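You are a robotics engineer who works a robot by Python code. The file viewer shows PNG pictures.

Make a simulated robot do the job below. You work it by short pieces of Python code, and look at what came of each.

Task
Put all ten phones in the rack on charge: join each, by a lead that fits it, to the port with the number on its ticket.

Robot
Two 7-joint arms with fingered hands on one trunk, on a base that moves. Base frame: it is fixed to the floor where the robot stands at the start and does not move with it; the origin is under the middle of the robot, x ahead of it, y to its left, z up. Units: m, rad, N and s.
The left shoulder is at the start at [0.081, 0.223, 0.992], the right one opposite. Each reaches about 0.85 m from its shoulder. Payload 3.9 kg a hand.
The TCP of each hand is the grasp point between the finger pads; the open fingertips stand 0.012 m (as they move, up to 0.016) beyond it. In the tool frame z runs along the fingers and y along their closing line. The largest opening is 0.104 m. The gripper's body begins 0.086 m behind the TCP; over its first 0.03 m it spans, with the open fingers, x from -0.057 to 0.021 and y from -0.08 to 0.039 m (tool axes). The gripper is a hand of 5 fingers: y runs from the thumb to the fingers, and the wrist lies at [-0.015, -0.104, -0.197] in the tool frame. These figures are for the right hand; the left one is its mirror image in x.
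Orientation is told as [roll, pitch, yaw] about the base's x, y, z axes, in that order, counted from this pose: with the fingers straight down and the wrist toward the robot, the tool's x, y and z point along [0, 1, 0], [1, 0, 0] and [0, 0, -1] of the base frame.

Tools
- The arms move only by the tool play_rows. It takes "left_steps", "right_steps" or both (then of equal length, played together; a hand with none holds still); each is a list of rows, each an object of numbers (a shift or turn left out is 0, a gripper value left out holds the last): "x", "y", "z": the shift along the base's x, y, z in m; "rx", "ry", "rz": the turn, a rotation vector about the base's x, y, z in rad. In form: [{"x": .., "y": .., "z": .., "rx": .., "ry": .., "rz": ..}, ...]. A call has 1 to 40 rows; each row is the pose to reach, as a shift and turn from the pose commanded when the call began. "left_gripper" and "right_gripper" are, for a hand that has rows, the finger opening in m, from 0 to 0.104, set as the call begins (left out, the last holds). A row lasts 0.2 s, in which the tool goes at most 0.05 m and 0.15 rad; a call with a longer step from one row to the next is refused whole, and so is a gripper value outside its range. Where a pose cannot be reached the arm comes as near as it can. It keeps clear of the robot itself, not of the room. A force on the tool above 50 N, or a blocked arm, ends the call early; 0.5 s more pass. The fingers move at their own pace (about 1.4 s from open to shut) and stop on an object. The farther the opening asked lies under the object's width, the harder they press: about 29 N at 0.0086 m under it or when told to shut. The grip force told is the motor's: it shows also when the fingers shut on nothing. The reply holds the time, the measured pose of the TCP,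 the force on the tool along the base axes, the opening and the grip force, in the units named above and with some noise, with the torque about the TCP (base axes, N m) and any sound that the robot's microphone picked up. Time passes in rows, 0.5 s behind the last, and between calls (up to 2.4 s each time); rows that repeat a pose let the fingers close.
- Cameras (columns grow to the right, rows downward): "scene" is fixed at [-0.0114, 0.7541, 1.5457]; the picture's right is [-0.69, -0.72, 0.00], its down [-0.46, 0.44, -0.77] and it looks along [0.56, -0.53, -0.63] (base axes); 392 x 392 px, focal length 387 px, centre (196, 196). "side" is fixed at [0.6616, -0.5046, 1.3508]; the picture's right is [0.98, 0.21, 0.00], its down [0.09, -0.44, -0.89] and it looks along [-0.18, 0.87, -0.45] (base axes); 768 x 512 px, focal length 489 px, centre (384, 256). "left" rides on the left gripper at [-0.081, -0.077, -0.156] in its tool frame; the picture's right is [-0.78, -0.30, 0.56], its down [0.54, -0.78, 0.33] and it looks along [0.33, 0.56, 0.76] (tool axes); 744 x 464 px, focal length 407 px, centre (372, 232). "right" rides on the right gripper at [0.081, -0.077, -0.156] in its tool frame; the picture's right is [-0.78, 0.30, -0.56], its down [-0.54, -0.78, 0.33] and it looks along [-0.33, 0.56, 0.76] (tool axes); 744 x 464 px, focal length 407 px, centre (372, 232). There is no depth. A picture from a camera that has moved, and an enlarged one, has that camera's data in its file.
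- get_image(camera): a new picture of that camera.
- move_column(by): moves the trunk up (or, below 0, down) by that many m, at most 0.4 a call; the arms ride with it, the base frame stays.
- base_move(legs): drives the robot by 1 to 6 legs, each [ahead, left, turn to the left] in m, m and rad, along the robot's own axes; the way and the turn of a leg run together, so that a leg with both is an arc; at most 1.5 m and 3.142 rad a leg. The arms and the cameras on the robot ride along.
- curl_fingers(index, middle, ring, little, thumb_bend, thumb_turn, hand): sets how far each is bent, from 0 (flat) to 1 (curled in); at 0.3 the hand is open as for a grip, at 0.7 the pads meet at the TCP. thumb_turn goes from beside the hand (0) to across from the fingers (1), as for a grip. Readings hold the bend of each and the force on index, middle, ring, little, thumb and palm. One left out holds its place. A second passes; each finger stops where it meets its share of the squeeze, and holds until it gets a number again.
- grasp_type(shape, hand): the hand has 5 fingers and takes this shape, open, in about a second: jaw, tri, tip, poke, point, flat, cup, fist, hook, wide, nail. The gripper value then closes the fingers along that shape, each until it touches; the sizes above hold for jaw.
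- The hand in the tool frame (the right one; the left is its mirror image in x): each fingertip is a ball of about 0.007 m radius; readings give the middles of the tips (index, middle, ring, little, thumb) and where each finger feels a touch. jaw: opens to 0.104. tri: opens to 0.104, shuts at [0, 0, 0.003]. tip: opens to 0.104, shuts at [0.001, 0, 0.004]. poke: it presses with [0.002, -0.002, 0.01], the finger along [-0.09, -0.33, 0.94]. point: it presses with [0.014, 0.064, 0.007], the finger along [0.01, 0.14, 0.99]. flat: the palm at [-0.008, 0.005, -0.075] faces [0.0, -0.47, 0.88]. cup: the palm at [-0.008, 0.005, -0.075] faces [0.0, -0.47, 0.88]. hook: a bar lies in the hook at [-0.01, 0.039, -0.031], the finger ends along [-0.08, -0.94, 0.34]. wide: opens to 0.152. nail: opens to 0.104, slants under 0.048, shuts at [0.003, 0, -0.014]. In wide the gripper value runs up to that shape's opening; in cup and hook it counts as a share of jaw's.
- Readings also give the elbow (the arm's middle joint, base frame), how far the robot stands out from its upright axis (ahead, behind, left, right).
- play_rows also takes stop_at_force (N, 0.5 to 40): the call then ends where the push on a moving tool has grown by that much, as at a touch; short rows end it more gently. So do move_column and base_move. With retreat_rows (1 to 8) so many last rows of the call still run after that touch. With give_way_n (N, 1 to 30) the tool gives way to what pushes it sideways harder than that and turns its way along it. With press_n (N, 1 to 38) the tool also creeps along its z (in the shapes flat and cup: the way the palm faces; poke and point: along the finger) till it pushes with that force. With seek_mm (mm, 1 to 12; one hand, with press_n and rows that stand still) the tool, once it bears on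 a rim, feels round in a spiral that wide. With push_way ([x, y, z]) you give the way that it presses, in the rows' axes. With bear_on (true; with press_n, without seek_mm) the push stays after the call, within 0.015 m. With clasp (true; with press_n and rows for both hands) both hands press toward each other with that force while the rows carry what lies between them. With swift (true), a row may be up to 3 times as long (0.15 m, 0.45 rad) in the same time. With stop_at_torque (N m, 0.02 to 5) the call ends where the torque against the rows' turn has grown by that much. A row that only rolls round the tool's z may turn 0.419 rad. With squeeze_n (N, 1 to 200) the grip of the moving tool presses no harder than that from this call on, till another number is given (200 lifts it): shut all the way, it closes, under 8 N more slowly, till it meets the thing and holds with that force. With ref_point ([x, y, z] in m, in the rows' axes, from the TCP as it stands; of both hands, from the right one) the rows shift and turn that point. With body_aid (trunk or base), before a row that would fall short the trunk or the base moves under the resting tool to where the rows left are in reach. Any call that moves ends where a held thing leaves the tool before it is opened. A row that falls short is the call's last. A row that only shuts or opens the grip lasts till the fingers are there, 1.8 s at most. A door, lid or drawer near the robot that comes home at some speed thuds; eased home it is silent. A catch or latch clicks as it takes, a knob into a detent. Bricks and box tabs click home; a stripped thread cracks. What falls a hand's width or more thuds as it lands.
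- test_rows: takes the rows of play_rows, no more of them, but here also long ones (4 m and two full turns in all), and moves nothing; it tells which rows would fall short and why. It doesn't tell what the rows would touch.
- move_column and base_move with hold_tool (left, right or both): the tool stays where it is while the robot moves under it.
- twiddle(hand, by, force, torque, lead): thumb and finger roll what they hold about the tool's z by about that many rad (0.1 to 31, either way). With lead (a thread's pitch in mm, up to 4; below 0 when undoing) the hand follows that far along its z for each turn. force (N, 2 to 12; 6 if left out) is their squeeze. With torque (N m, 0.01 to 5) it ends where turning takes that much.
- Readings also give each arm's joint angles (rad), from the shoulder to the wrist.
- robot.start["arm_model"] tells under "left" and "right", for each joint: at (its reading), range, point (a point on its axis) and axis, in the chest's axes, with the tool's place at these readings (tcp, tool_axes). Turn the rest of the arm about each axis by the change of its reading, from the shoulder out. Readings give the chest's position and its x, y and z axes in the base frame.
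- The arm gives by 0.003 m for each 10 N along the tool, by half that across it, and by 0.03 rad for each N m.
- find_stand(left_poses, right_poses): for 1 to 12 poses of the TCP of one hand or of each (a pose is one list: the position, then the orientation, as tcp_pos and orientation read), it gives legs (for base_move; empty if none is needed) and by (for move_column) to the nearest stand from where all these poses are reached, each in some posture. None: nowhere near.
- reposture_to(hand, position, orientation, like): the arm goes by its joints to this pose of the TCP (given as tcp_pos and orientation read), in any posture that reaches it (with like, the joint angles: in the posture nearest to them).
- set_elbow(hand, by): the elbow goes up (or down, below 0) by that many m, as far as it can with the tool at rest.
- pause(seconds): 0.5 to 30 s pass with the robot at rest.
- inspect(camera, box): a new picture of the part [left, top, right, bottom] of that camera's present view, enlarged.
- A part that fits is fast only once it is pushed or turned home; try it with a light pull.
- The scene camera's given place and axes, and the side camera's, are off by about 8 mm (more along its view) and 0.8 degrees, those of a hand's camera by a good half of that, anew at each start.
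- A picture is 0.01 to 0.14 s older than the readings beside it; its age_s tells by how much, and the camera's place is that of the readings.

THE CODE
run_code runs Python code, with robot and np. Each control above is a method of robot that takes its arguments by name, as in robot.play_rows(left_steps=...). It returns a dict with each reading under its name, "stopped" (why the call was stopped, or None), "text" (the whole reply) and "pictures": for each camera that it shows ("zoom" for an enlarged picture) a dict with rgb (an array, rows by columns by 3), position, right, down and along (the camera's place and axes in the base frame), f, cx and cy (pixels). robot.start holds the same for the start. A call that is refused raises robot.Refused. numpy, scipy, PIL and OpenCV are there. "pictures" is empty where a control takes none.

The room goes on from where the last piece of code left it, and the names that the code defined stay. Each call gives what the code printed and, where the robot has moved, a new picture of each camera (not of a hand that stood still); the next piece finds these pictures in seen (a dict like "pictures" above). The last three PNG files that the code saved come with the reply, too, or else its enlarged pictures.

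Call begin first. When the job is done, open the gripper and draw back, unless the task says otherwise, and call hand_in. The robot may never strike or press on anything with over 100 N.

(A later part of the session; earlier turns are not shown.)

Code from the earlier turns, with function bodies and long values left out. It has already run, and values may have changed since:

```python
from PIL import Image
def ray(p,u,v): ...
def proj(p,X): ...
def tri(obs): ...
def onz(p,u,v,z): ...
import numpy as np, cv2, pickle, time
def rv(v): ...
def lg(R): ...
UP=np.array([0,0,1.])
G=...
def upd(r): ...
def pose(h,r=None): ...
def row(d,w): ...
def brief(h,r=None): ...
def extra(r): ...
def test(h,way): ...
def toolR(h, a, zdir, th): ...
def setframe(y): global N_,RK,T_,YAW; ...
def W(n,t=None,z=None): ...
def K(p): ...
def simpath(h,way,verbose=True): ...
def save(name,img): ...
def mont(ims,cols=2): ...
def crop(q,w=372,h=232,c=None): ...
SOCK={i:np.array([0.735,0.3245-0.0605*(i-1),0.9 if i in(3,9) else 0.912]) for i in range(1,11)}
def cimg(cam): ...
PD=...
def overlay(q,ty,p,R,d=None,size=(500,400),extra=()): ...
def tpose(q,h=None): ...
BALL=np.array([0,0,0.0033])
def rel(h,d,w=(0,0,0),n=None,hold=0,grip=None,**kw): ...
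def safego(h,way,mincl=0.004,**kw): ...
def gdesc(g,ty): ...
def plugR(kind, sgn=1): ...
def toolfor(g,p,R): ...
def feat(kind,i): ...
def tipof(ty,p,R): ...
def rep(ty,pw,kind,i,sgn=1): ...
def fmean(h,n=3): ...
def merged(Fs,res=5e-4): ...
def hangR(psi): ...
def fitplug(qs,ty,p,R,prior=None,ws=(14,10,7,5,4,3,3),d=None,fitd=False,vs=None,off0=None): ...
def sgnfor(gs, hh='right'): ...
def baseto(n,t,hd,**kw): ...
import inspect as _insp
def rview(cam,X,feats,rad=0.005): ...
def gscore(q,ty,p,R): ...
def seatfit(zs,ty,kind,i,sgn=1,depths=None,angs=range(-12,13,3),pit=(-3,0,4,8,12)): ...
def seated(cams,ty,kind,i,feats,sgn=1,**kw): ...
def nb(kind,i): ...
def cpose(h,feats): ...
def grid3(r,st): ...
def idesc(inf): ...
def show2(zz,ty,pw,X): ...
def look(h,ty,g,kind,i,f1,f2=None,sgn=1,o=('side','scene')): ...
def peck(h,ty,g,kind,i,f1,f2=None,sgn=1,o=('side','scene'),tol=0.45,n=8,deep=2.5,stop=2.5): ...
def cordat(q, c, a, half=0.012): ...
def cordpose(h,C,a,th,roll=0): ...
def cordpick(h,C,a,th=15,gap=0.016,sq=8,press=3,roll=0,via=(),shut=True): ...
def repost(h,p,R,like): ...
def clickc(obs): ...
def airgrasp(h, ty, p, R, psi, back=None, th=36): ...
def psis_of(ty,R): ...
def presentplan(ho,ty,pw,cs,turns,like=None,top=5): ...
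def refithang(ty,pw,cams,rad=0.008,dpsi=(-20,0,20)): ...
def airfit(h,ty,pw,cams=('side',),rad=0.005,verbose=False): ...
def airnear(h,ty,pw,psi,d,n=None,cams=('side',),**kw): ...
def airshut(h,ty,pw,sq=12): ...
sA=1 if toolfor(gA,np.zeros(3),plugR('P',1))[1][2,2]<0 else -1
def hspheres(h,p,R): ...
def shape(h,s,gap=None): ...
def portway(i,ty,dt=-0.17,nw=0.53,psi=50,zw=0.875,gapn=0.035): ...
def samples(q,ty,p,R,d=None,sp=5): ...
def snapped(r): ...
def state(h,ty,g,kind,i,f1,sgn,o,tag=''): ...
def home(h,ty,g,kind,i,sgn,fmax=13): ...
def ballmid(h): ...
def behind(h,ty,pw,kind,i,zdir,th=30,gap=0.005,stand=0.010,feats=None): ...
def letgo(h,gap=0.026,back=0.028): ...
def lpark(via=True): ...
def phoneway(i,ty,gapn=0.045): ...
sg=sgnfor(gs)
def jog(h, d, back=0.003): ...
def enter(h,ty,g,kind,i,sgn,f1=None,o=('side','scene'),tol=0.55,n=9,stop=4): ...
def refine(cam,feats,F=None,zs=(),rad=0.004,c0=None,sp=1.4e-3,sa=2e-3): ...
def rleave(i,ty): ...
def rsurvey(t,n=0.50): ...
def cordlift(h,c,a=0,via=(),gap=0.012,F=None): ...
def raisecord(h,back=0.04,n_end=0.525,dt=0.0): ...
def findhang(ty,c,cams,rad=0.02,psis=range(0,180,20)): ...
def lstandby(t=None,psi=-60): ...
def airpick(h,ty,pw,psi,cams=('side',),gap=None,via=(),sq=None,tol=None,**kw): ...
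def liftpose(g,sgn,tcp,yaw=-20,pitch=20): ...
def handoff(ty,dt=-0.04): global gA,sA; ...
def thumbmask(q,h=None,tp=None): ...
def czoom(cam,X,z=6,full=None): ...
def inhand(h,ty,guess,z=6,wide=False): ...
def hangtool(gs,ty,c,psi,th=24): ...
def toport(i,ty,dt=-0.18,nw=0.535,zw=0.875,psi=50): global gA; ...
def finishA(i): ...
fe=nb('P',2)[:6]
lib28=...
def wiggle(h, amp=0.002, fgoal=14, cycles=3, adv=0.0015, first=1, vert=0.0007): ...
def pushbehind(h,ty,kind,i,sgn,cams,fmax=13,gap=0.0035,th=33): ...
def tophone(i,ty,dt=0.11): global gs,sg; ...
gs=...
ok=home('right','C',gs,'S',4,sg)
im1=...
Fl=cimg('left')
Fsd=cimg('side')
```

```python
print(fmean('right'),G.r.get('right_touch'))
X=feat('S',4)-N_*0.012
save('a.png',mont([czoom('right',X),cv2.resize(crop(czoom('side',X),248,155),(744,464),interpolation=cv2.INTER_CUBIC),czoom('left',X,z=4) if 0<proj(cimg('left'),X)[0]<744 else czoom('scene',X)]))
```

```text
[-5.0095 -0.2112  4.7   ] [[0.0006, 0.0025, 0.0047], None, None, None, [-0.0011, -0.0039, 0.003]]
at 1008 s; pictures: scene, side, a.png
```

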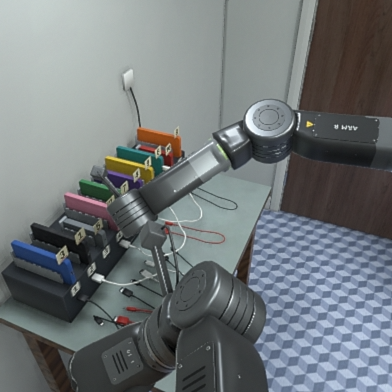

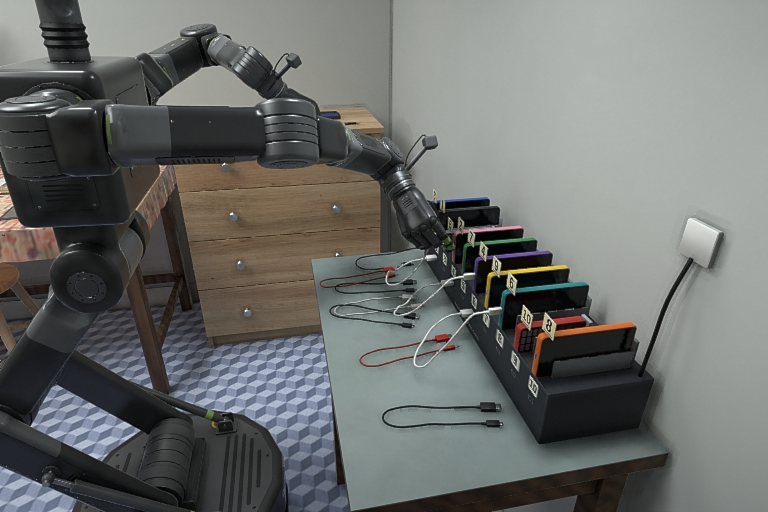

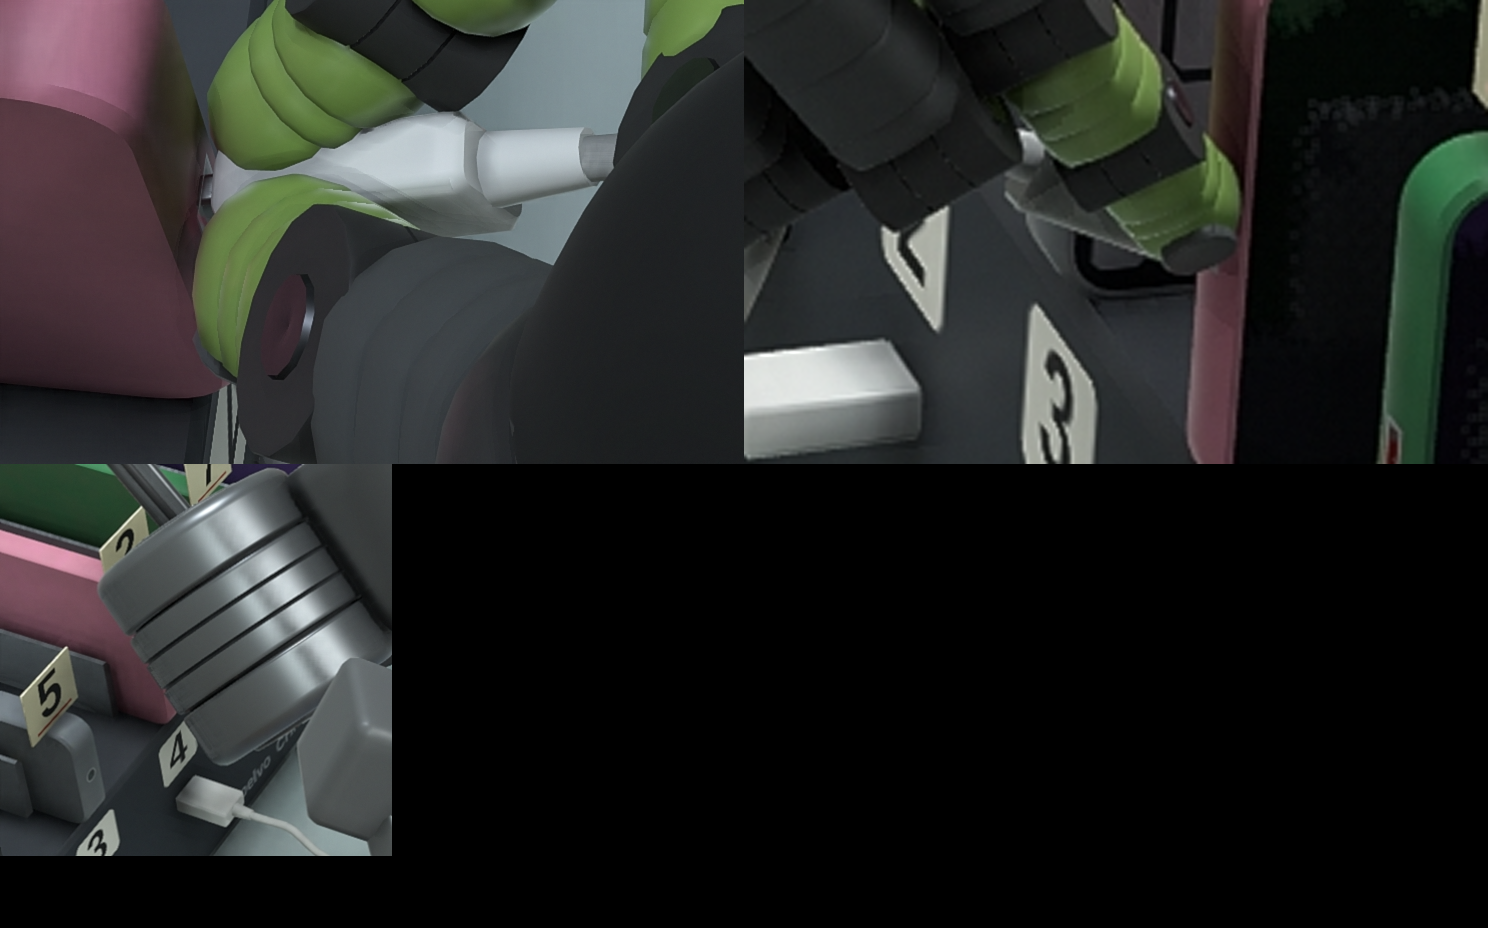

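```python
X=feat('S',4);G.clip=X@N_
zs=[rview('right',X-N_*0.010,[('P',5),('S',5),('P',7)]),czoom('side',X-N_*0.01)];thumbmask(zs[0],tp=G.tp)
best=seatfit(zs[:1],'C','S',4,sg,depths=np.arange(0.001,0.006,0.0008),angs=range(-15,16,3),pit=(-35,-30,-25,-20,-15,-10));pw=best[:2]
print(rep('C',pw,'S',4,sg),best[2]['inl'],best[2]['score']);pt,Rt=G.tp;g_=(Rt.T@(pw[0]-pt),Rt.T@pw[1]);print(gdesc(g_,'C'),'ball in plug frame',np.round(pw[1].T@(pt+Rt@BALL-pw[0])*1000,1))
save('a.png',mont([overlay(zs[0],'C',*pw,size=(744,464),extra=[X]),cv2.resize(overlay(zs[1],'C',*pw,size=(248,155),extra=[X]),(744,464),interpolation=cv2.INTER_CUBIC)]))
```

```text
tip n,t,z [ 6.1  0.8 -0.3]  roll,pitchdown,yaw [1.3 3.9 9.7] 0.7727272727272727 12.833544
c(tool) [-5.5  3.1  6.8] axis [ 0.678 -0.343  0.65 ] y [-0.676  0.057  0.735] ball in plug frame [-8.5 -6.4  2. ]
at 1008 s; pictures: a.png
```

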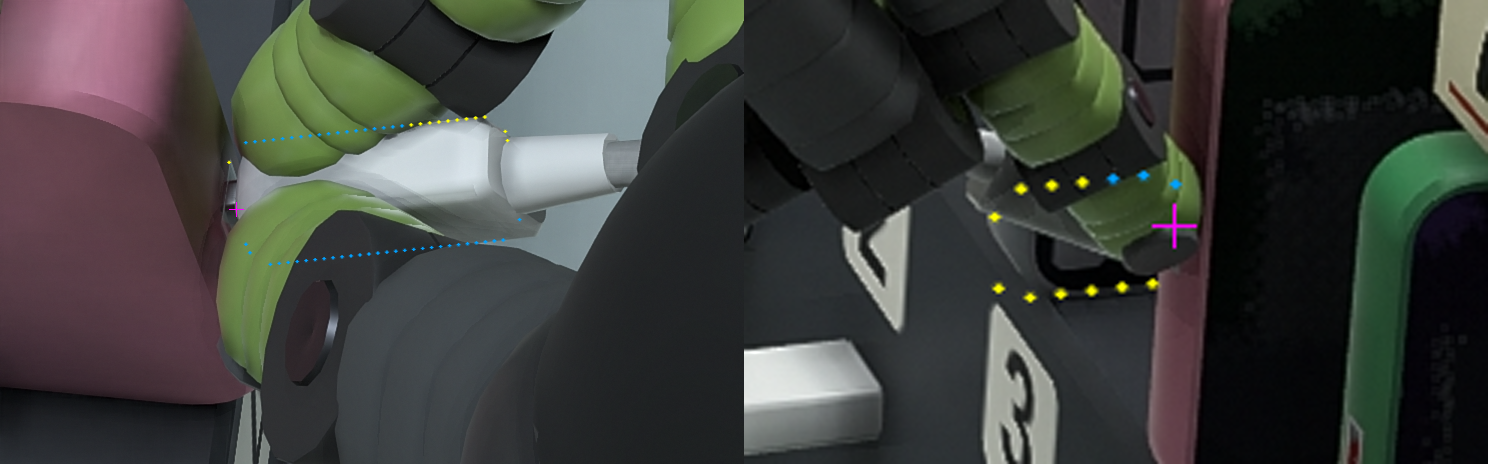

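```python
def turnabout(h,X,w,d=(0,0,0),n=8,**kw):
    pt=tpose(cimg(h))[0];d=np.array(d,float)
    rows=[row(X+rv(w*k/n)@(pt-X)-pt+d*k/n,w*k/n) for k in range(1,n+1)];rows.append(rows[-1])
    t_=robot.test_rows(**{h+'_steps':rows})['text']
    if 'every row' not in t_:print(t_[:200]);return None
    r=upd(robot.play_rows(**{h+'_steps':rows},**kw));print(extra(r));return r
def peek(h,X,cams=('side',)):
    save('a.png',mont([crop(czoom(h,X-N_*0.012),600,400)]+[cv2.resize(crop(czoom(c,X-N_*0.012),225,150),(600,400),interpolation=cv2.INTER_CUBIC) for c in cams],2))
r=turnabout('right',X,-T_*np.radians(14),d=-N_*0.0008);print(fmean('right'),G.r['right_finger forces'][::4],G.r.get('right_touch'));peek('right',X)
```

```text
[]
[-4.9382  0.4873  4.28  ] [8.5, 9.3] [[0.0019, 0.0023, 0.0038], None, None, None, [-0.0009, -0.0041, 0.003]]
at 1012 s; pictures: scene, right, side, a.png
```

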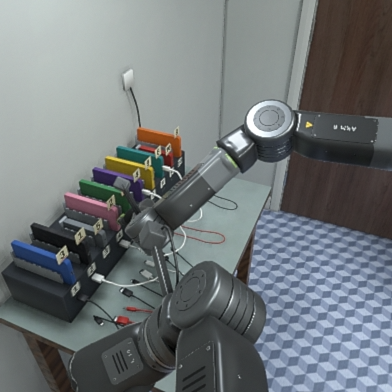

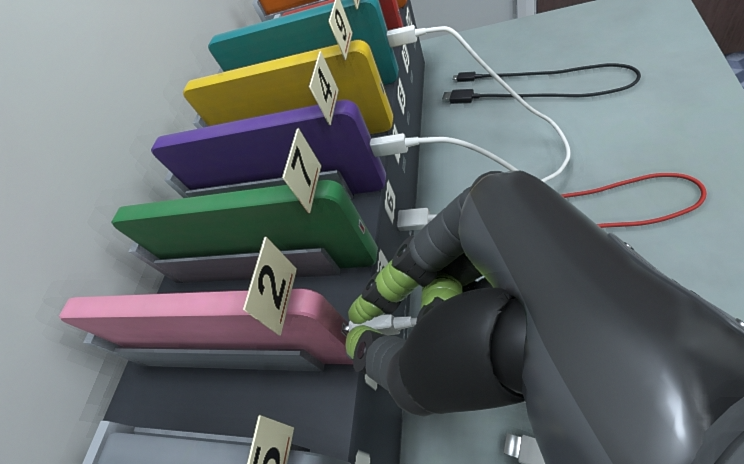

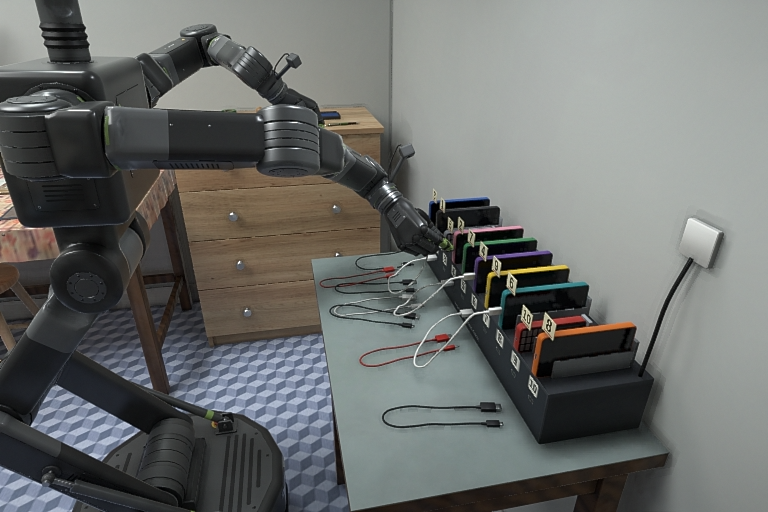

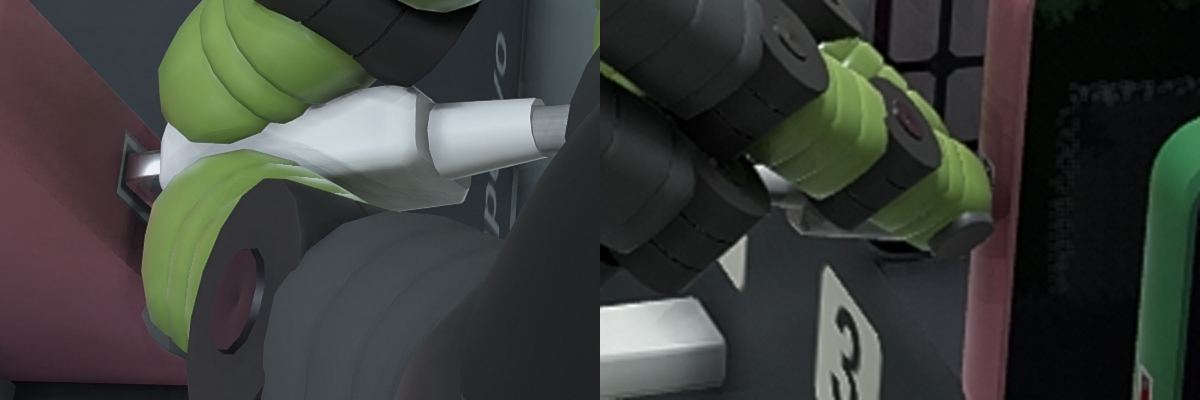

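```python
r=turnabout('right',X,-T_*np.radians(8),d=-N_*0.0008+UP*0.0012);print(fmean('right'),G.r['right_finger forces'][::4],G.r.get('right_touch'))
def seatfit(zs,ty,kind,i,sgn=1,depths=None,angs=range(-12,13,3),pit=(-3,0,4,8,12)):
    Rd=plugR(kind,sgn);X=feat(kind,i);L=PD[ty][3]*1e-3;best=None;C=[]
    for d in (np.arange(0.001,L+0.0008,0.0009) if depths is None else depths):
        for a in angs:
          for b in pit:
            R=rv(UP*np.radians(a))@rv(-T_*np.radians(b))@Rd;p=X+R[:,0]*(d-L);C.append((sum(gscore(z,ty,p,R) for z in zs),d,p,R))
    for s,d,p,R in sorted(C,key=lambda c:-c[0])[:5]:
        pr=lambda a,b:np.r_[K(a+b[:,0]*(L-d)-X)[1:]/4e-4,b.T@lg(b@R.T)/[0.04,0.1,0.1]]
        o=fitplug(zs,ty,p,R,pr,ws=(12,9,6,4,3,3))
        if best is None or o[2]['score']>best[2]['score']:best=o
    return best
zs=[rview('right',X-N_*0.010,[('P',5),('S',5),('P',7),('S',7)]),czoom('side',X-N_*0.01)];thumbmask(zs[0],tp=G.tp)
best=seatfit(zs[:1],'C','S',4,sg,depths=np.arange(0.001,0.006,0.0008),angs=range(-3,19,3),pit=(-10,-5,0,5));pw=best[:2]
print(rep('C',pw,'S',4,sg),best[2]['inl'],best[2]['score']);pt,Rt=G.tp;g_=(Rt.T@(pw[0]-pt),Rt.T@pw[1]);print(gdesc(g_,'C'),'ball in plug frame',np.round(pw[1].T@(pt+Rt@BALL-pw[0])*1000,1))
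save('a.png',mont([overlay(zs[0],'C',*pw,size=(744,464),extra=[X]),cv2.resize(overlay(zs[1],'C',*pw,size=(248,155),extra=[X]),(744,464),interpolation=cv2.INTER_CUBIC)]))
```

```text
[]
[-2.8704 -0.0194  1.34  ] [8.4, 8.5] [[0.0014, 0.003, 0.0039], None, None, None, [-0.0007, -0.0043, 0.0032]]
tip n,t,z [2.4 0.1 0.1]  roll,pitchdown,yaw [ 0.1 -2.1  3.5] 0.6551724137931034 12.000688
c(tool) [-3.7  0.8  1.6] axis [ 0.497 -0.215  0.841] y [-0.842  0.116  0.527] ball in plug frame [-7.6 -2.3 -0.2]
at 1017 s; pictures: scene, right, side, a.png
```

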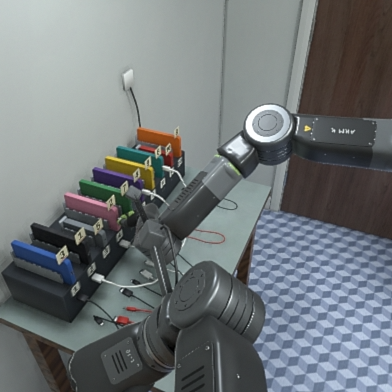

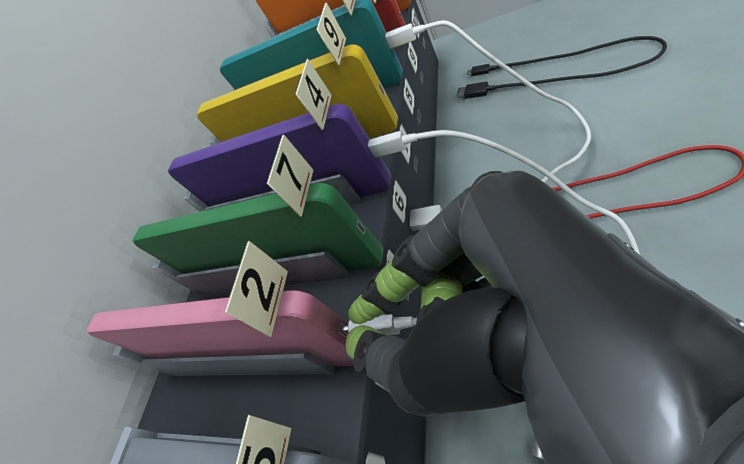

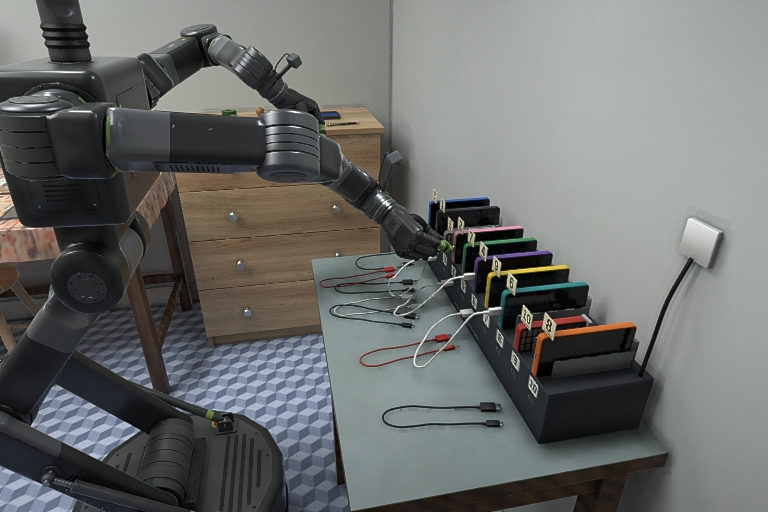

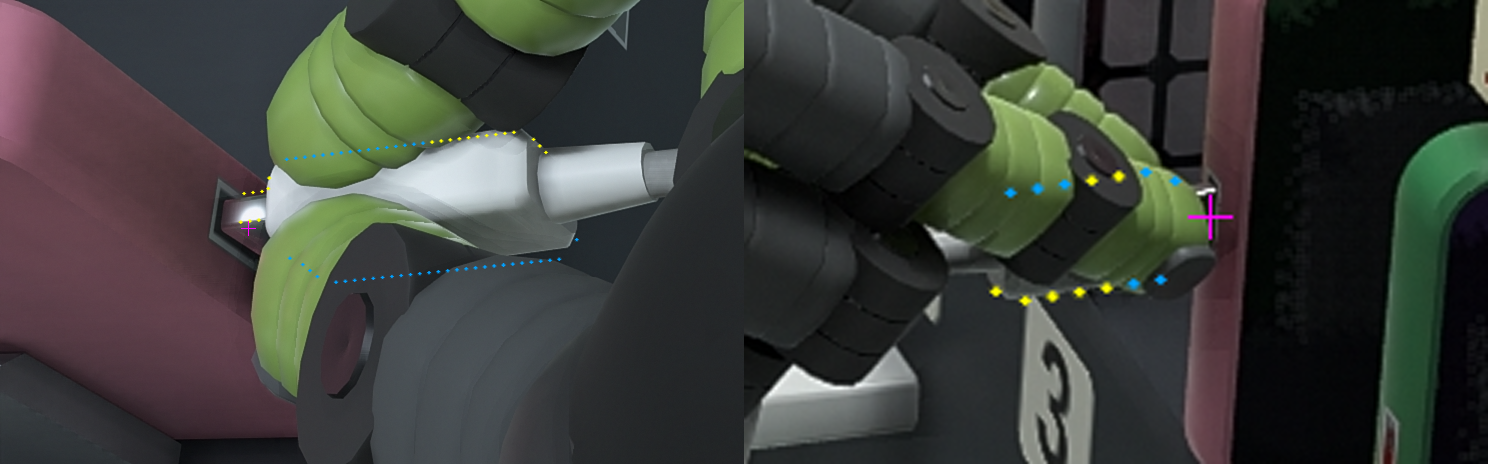

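```python
def pushsteps(h,step=0.002,n=6,fmax=11,side=0.0,fz=2.0):
    for k in range(n):
        F0=K(np.array(G.r.get(h+'_mean force',G.r[h+'_contact_force'])))
        r=rel(h,W(step,side if k==0 else 0,0),n=4,hold=2);F=K(np.array(r.get(h+'_mean force',r[h+'_contact_force'])));print('   push',np.round(F,1),r[h+'_finger forces'][::4])
        if snapped(r):return True
        if F[0]<-fmax or r['stopped'] or abs(F[2])>fz+0.15*abs(F[0]):break
    return False
ok=pushsteps('right',side=0.0006);print(ok);peek('right',X)
```

```text
push [-3.6  0.2  2. ] [8.1, 8.9]
   push [-6.8 -0.4  2. ] [8.5, 8.8]
   push [-8.8 -1.5  3.5] [9.5, 9.1]
False
at 1022 s; pictures: scene, side, a.png
```

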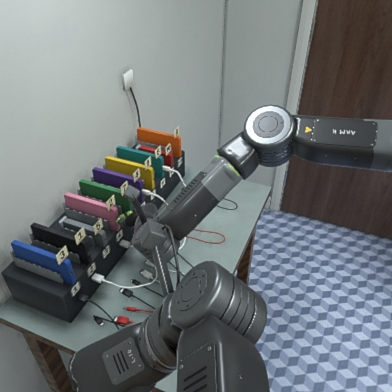

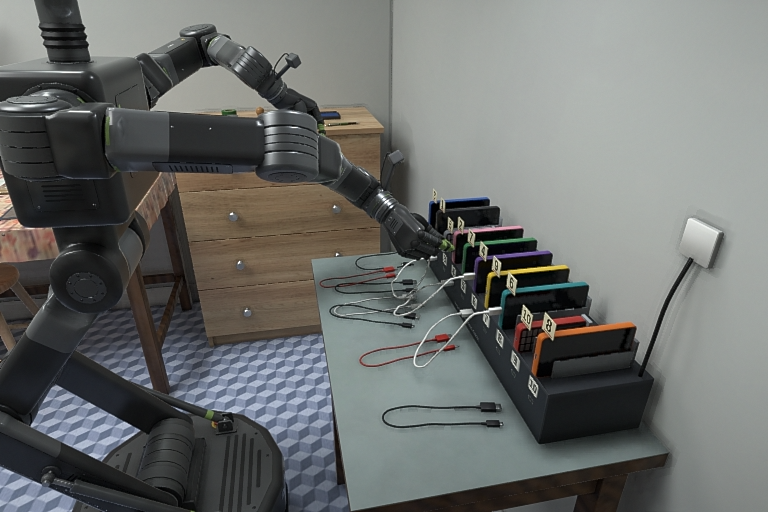

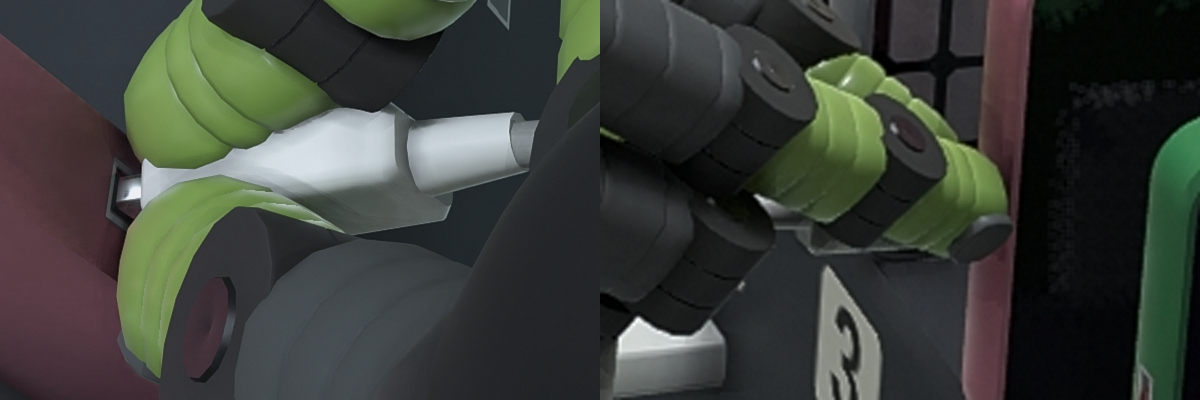

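```python
rel('right',W(-0.0035,0.0003,0.001),n=4,hold=1);print(fmean('right'))
rel('right',[0,0,0],n=1,hold=6,grip=0.024)
pt,Rt=tpose(cimg('right'));Rg=toolR('right',N_,-UP,36);pg=X-N_*0.034+UP*0.012-Rg@BALL
rel('right',W(-0.015,0,0.008),n=3);pt,Rt=tpose(cimg('right'));rel('right',pg-pt,lg(Rg@Rt.T),n=6,hold=1)
fe=[('P',5),('S',5),('P',7),('S',7),('P',3),('S',3)]
pw=seated(['right','side'],'C','S',4,fe,sgn=sg,depths=np.arange(0.002,0.007,0.0008),angs=range(-9,10,3),pit=(-5,0,5,10))
```

```text
[-3.4718 -0.153   1.05  ]
seated? tip n,t,z [ 3.9  0.4 -0.1]  roll,pitchdown,yaw [-2.1 -2.   4.3] of 6.5 inl 0.98 score 14.2
at 1032 s; pictures: scene, right, side, a.png
```

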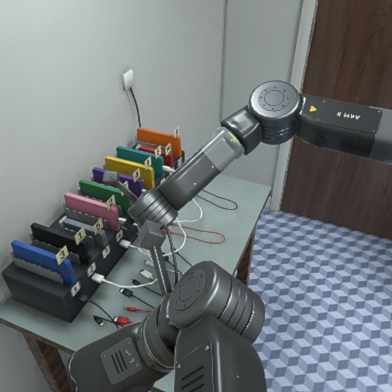

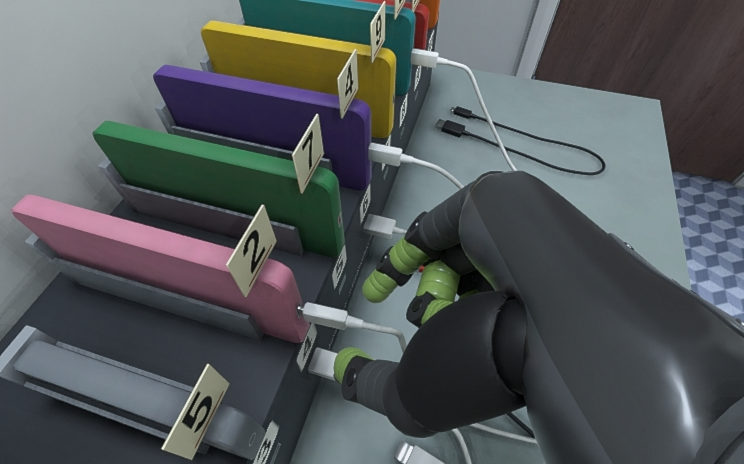

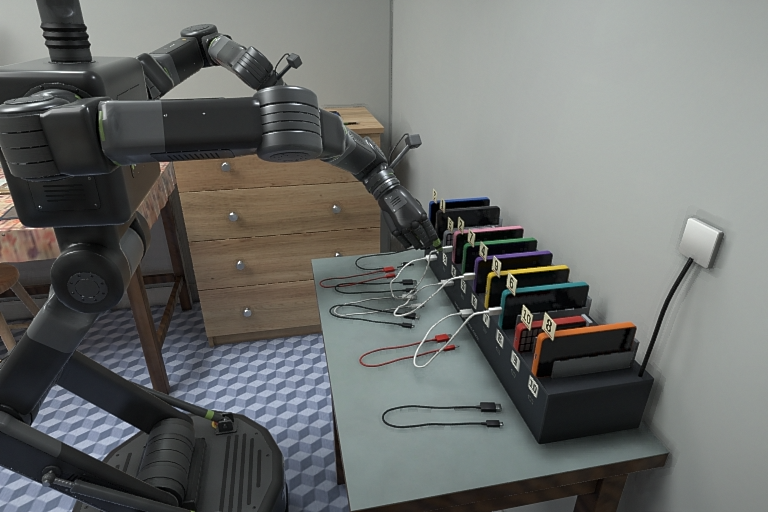

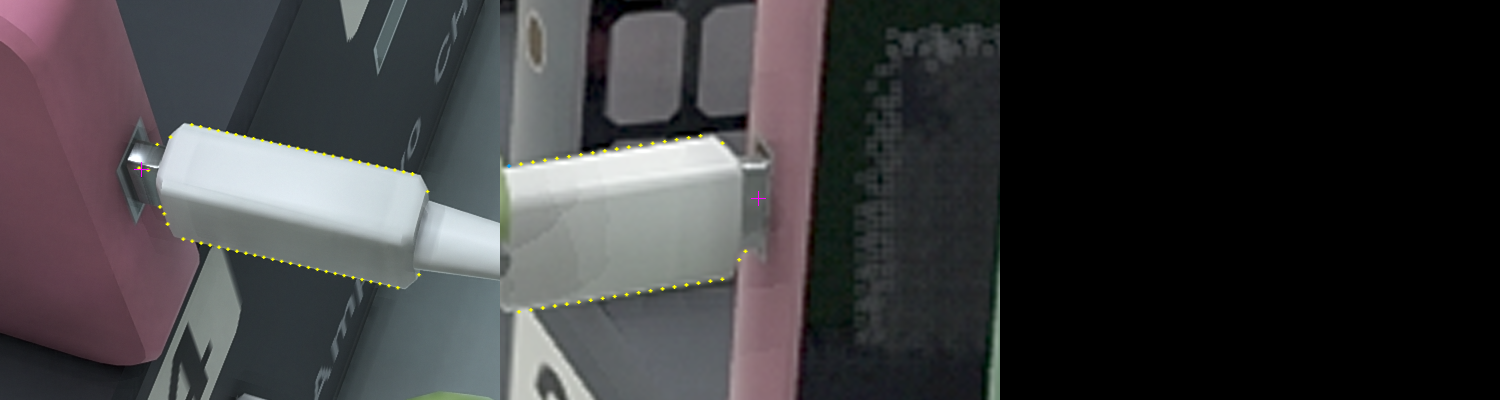

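```python
lib29='''
def regrip(h,ty,pw,kind,i,fe,th=36,back=0.014,sq=8.5):
    X=feat(kind,i);c=pw[0]-pw[1][:,0]*back;k=K(c);kx=K(X);c=W(k[0],(k[1]+kx[1])/2,(k[2]+kx[2])/2);Rg=toolR(h,N_,-UP,th);pg=c-Rg@np.array([0,-0.0012,0.0036])
    for it in range(4):
        pt,Rt=cpose(h,fe);e=K(pg-pt)*1000;print('   to go',np.round(e,1))
        if it and abs(e[2])<0.7 and abs(e[1])<1.2 and abs(e[0])<1.5:break
        rel(h,(pg-pt)*(1 if it==0 else 0.8),lg(Rg@Rt.T),n=4,hold=1)
    rel(h,[0,0,0],n=1,hold=8,grip=0.0,squeeze_n=5);r=rel(h,[0,0,0],n=1,hold=3,squeeze_n=sq);print(brief(h),r[h+'_fingertips'][::4])
'''
open('lib29.py','w').write(lib29+_insp.getsource(pushsteps)+_insp.getsource(turnabout)+_insp.getsource(peek)+_insp.getsource(seatfit));exec(lib29)
regrip('right','C',pw,'S',4,fe)
ok=pushsteps('right',side=0.0004,fmax=11);print(ok);peek('right',X)
```

```text
to go [ 19.5  -5.  -12.1]
   to go [-0.6  2.5 -1.5]
   to go [-1.   0.3  3.5]
   to go [-0.1  1.2  0.5]
right p=[0.6033 0.405  0.9174] o=[ 0.635  0.001 -1.164] F=[-0.06, 0.1, -0.09] gap=0.0 grip=8.7 ff=[8.9, 0.0, 0.1, 0.0, 8.6, 0.0] q=[1.618, 0.065, -2.063, 1.117, -2.138, 1.522, -0.155] stop=None [[0.0003, 0.0081, 0.0043], [0.0004, -0.0079, 0.003]]
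   push [-4.1 -0.3  0.4] [8.8, 8.9]
   push [-5.  -0.9  0.9] [9.4, 9.0]
  ! ['heard: snap']
   push [-5.9 -0.9  0.4] [9.4, 8.9]
True
at 1044 s; pictures: scene, right, side, a.png
```

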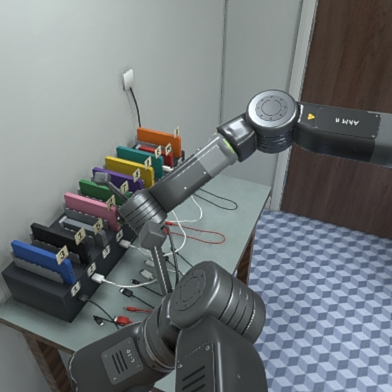

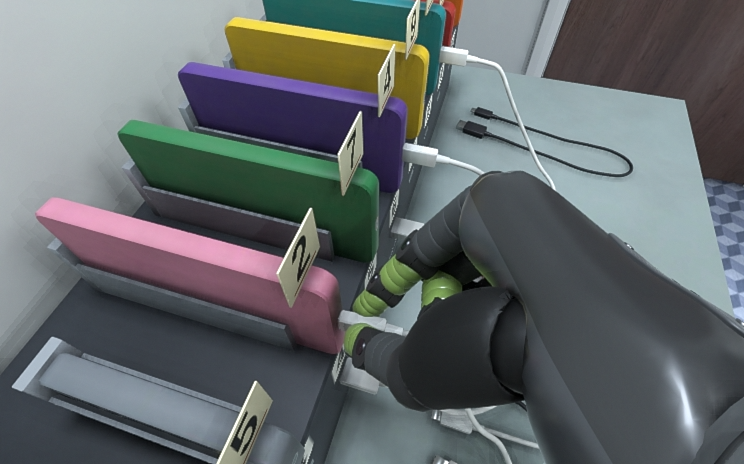

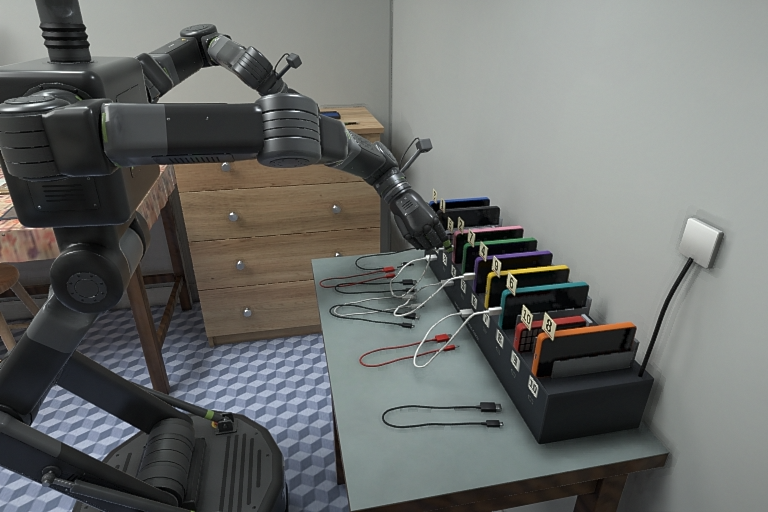

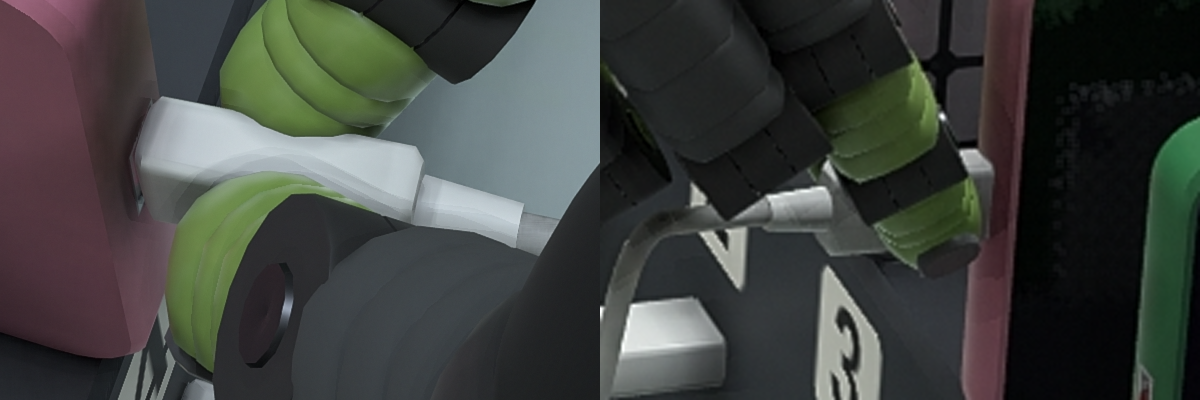

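```python
rel('right',N_*0.002,n=4,hold=1,stop_at_force=4)
pw=rleave(4,'C');G.clip=None
r=rsurvey(0.10,0.47)
way=[(W(0.50,0.42,1.0),toolR('left',N_*0.75-T_*0.66,-UP,20))];r=safego('left',way,hold=1);print(brief('left'))
Fs=[cimg('left'),cimg('right')]; save('b.png',merged(Fs)[:,:1000])
```

```text
seated? tip n,t,z [ 7.   0.4 -0. ]  roll,pitchdown,yaw [ 0.6 -0.4  1.3] of 6.5 inl 0.98 score 14.5
left p=[0.2916 0.5822 1.0014] o=[-0.349 -0.001  1.257] F=[1.0, 1.2, -0.3] gap=0.0243 grip=0.1 ff=[0.0, 0.0, 0.0, 0.0, 0.0, 0.1] q=[1.979, 0.759, -2.04, 2.323, -2.173, 1.541, -0.555] stop=None
at 1057 s; pictures: scene, right, left, side, a.png, b.png
```

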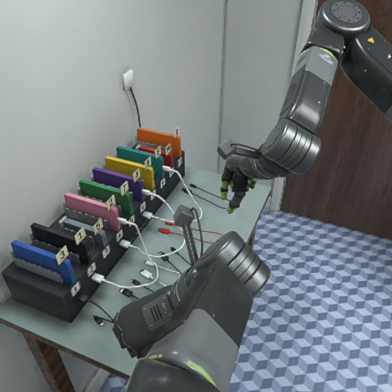

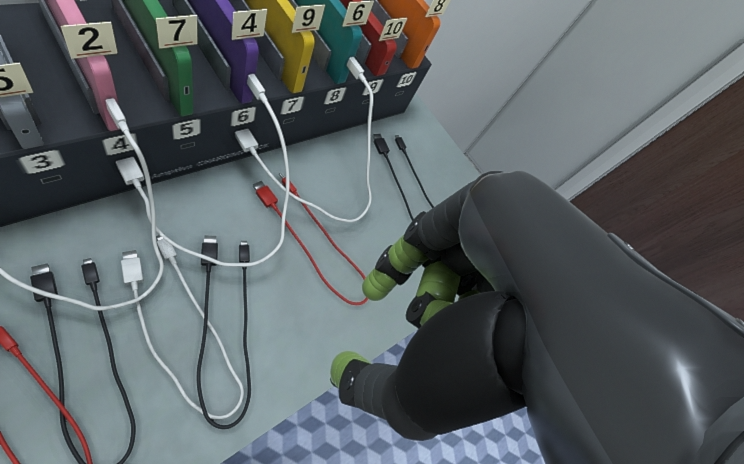

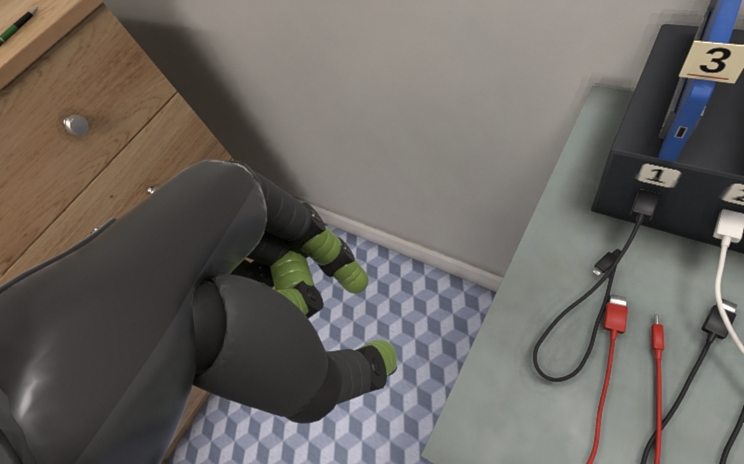

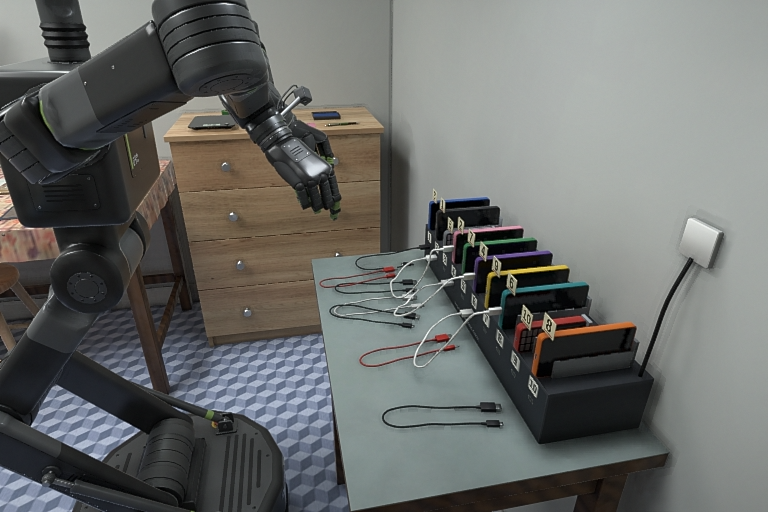

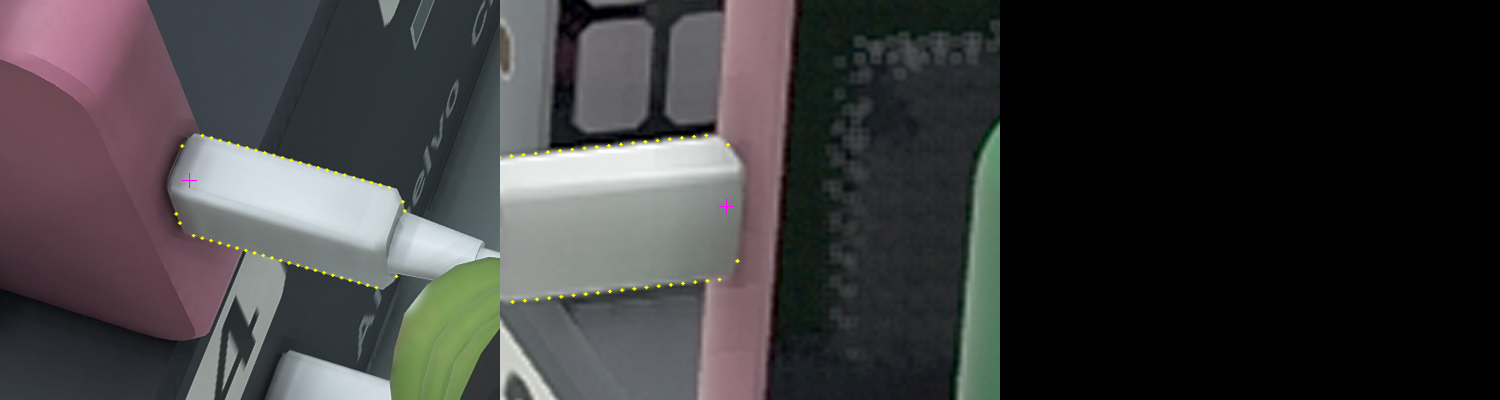

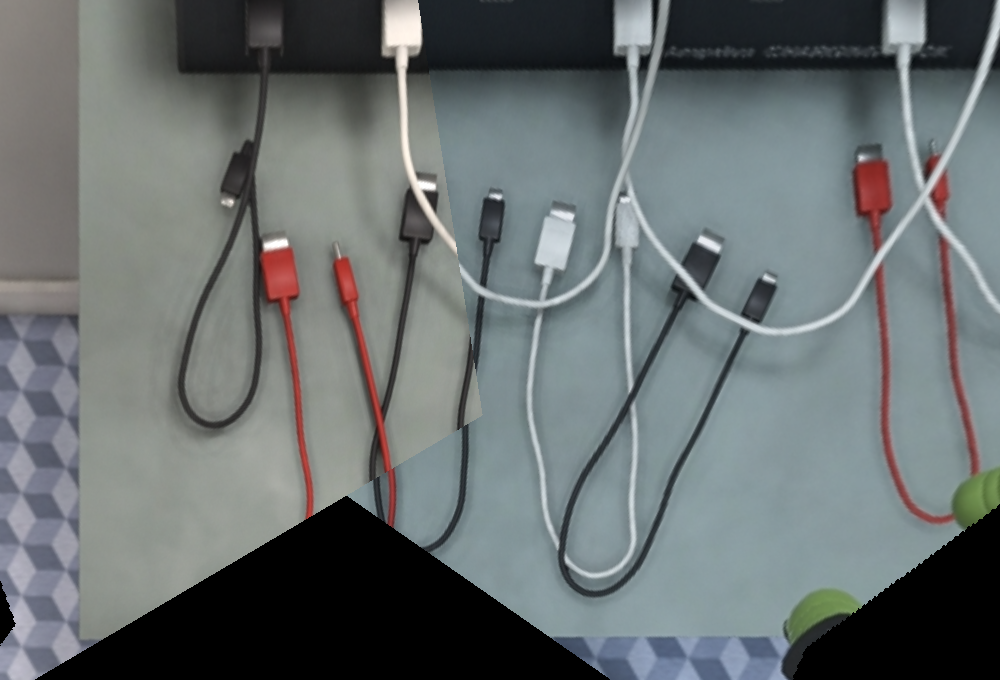

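```python
C,s=cordat(Fs[0],(0.576,0.318),-18,0.008);print(K(C),s)
cordlift('left',K(C)[:2],a=-18,gap=0.009)
```

```text
[0.5762 0.3185 0.7807] 103.94924876758364
cord [0.5767 0.3202 0.7807] 91
off [-1.4 -0.5  0.3] [3.0, 0.0, 0.1, 0.0, 0.1, 0.0] [[-0.0056, 0.0152, -0.0072], None, None, None, None]
lift 0.0 [0.0, 0.0] None
at 1072 s; pictures: scene, left, side, a.png
```

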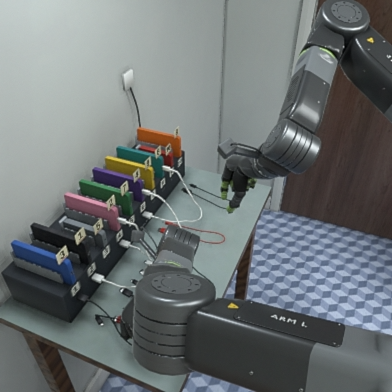

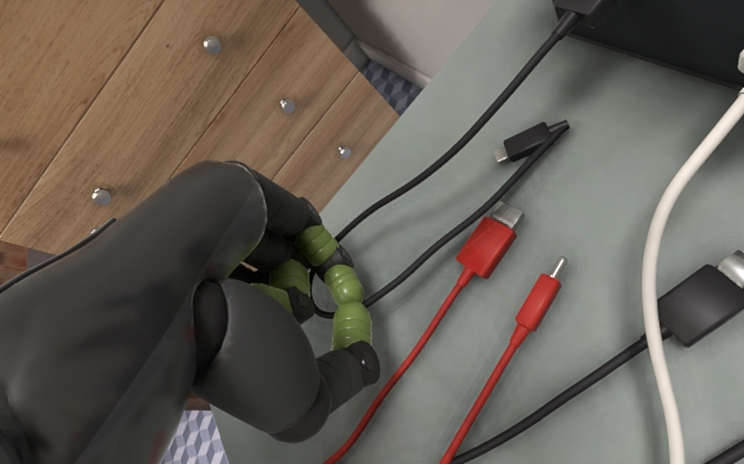

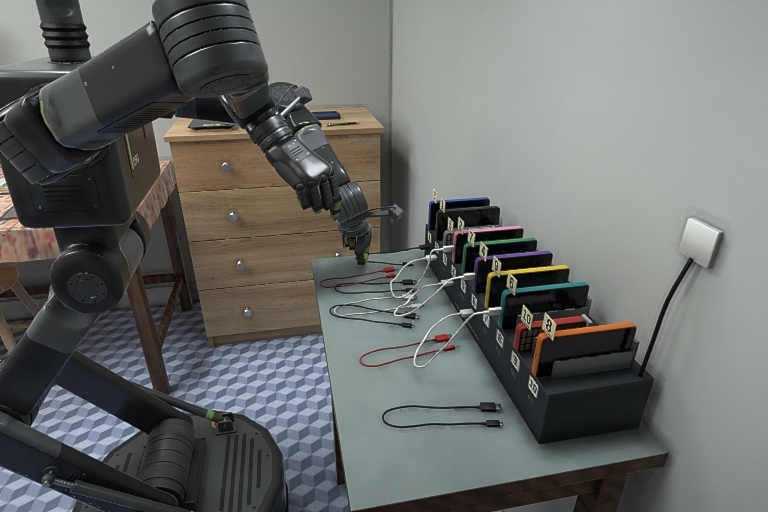

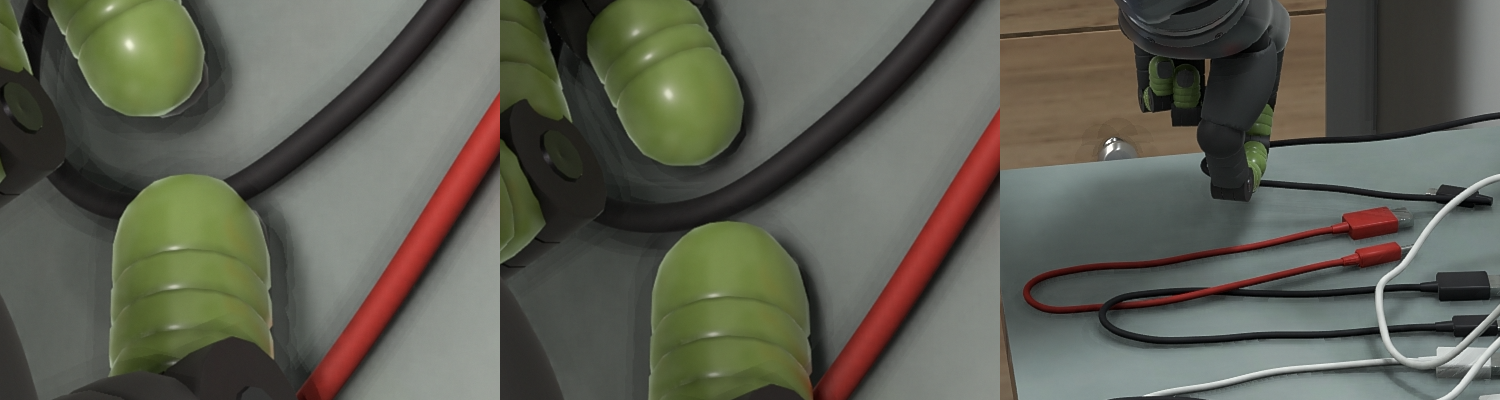

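```python
Rl=lambda a:toolR('left',hangR(a),-UP,0)
way=[(W(0.58,0.325,0.85),Rl(-35)),(W(0.595,0.335,0.91),Rl(-80)),(W(0.615,0.345,0.958),Rl(-125))]
simpath('left',way);r=safego('left',way,step=0.008,ast=0.05,hold=2);print(brief('left'))
bt=0.30;r=safego('right',[(W(0.48,0.08,0.885),toolR('right',-UP,hangR(45),38))],hold=1);upd(robot.pause(seconds=1))
c=pose('left')[0]+W(-0.02,-0.02,-0.115);save('a.png',mont([crop(czoom('side',c,z=4),500,392),czoom('scene',c,z=4),crop(czoom('left',c,z=2),500,392)],3))
```

```text
sim maxerr 0.000 minmarg 0.36 clear 0.051 other 0.075 [ 1.6   0.69 -1.7   1.67 -1.87  0.86 -2.64]
left p=[0.43   0.5615 0.9582] o=[ 0.003  0.001 -0.199] F=[-0.12, -0.35, -0.29] gap=0.0 grip=5.3 ff=[0.0, 0.0, 0.0, 0.0, 0.1, 0.0] q=[1.881, 0.609, -2.105, 1.67, -1.738, 0.611, -2.536] stop=None
at 1088 s; pictures: scene, right, left, side, a.png
```

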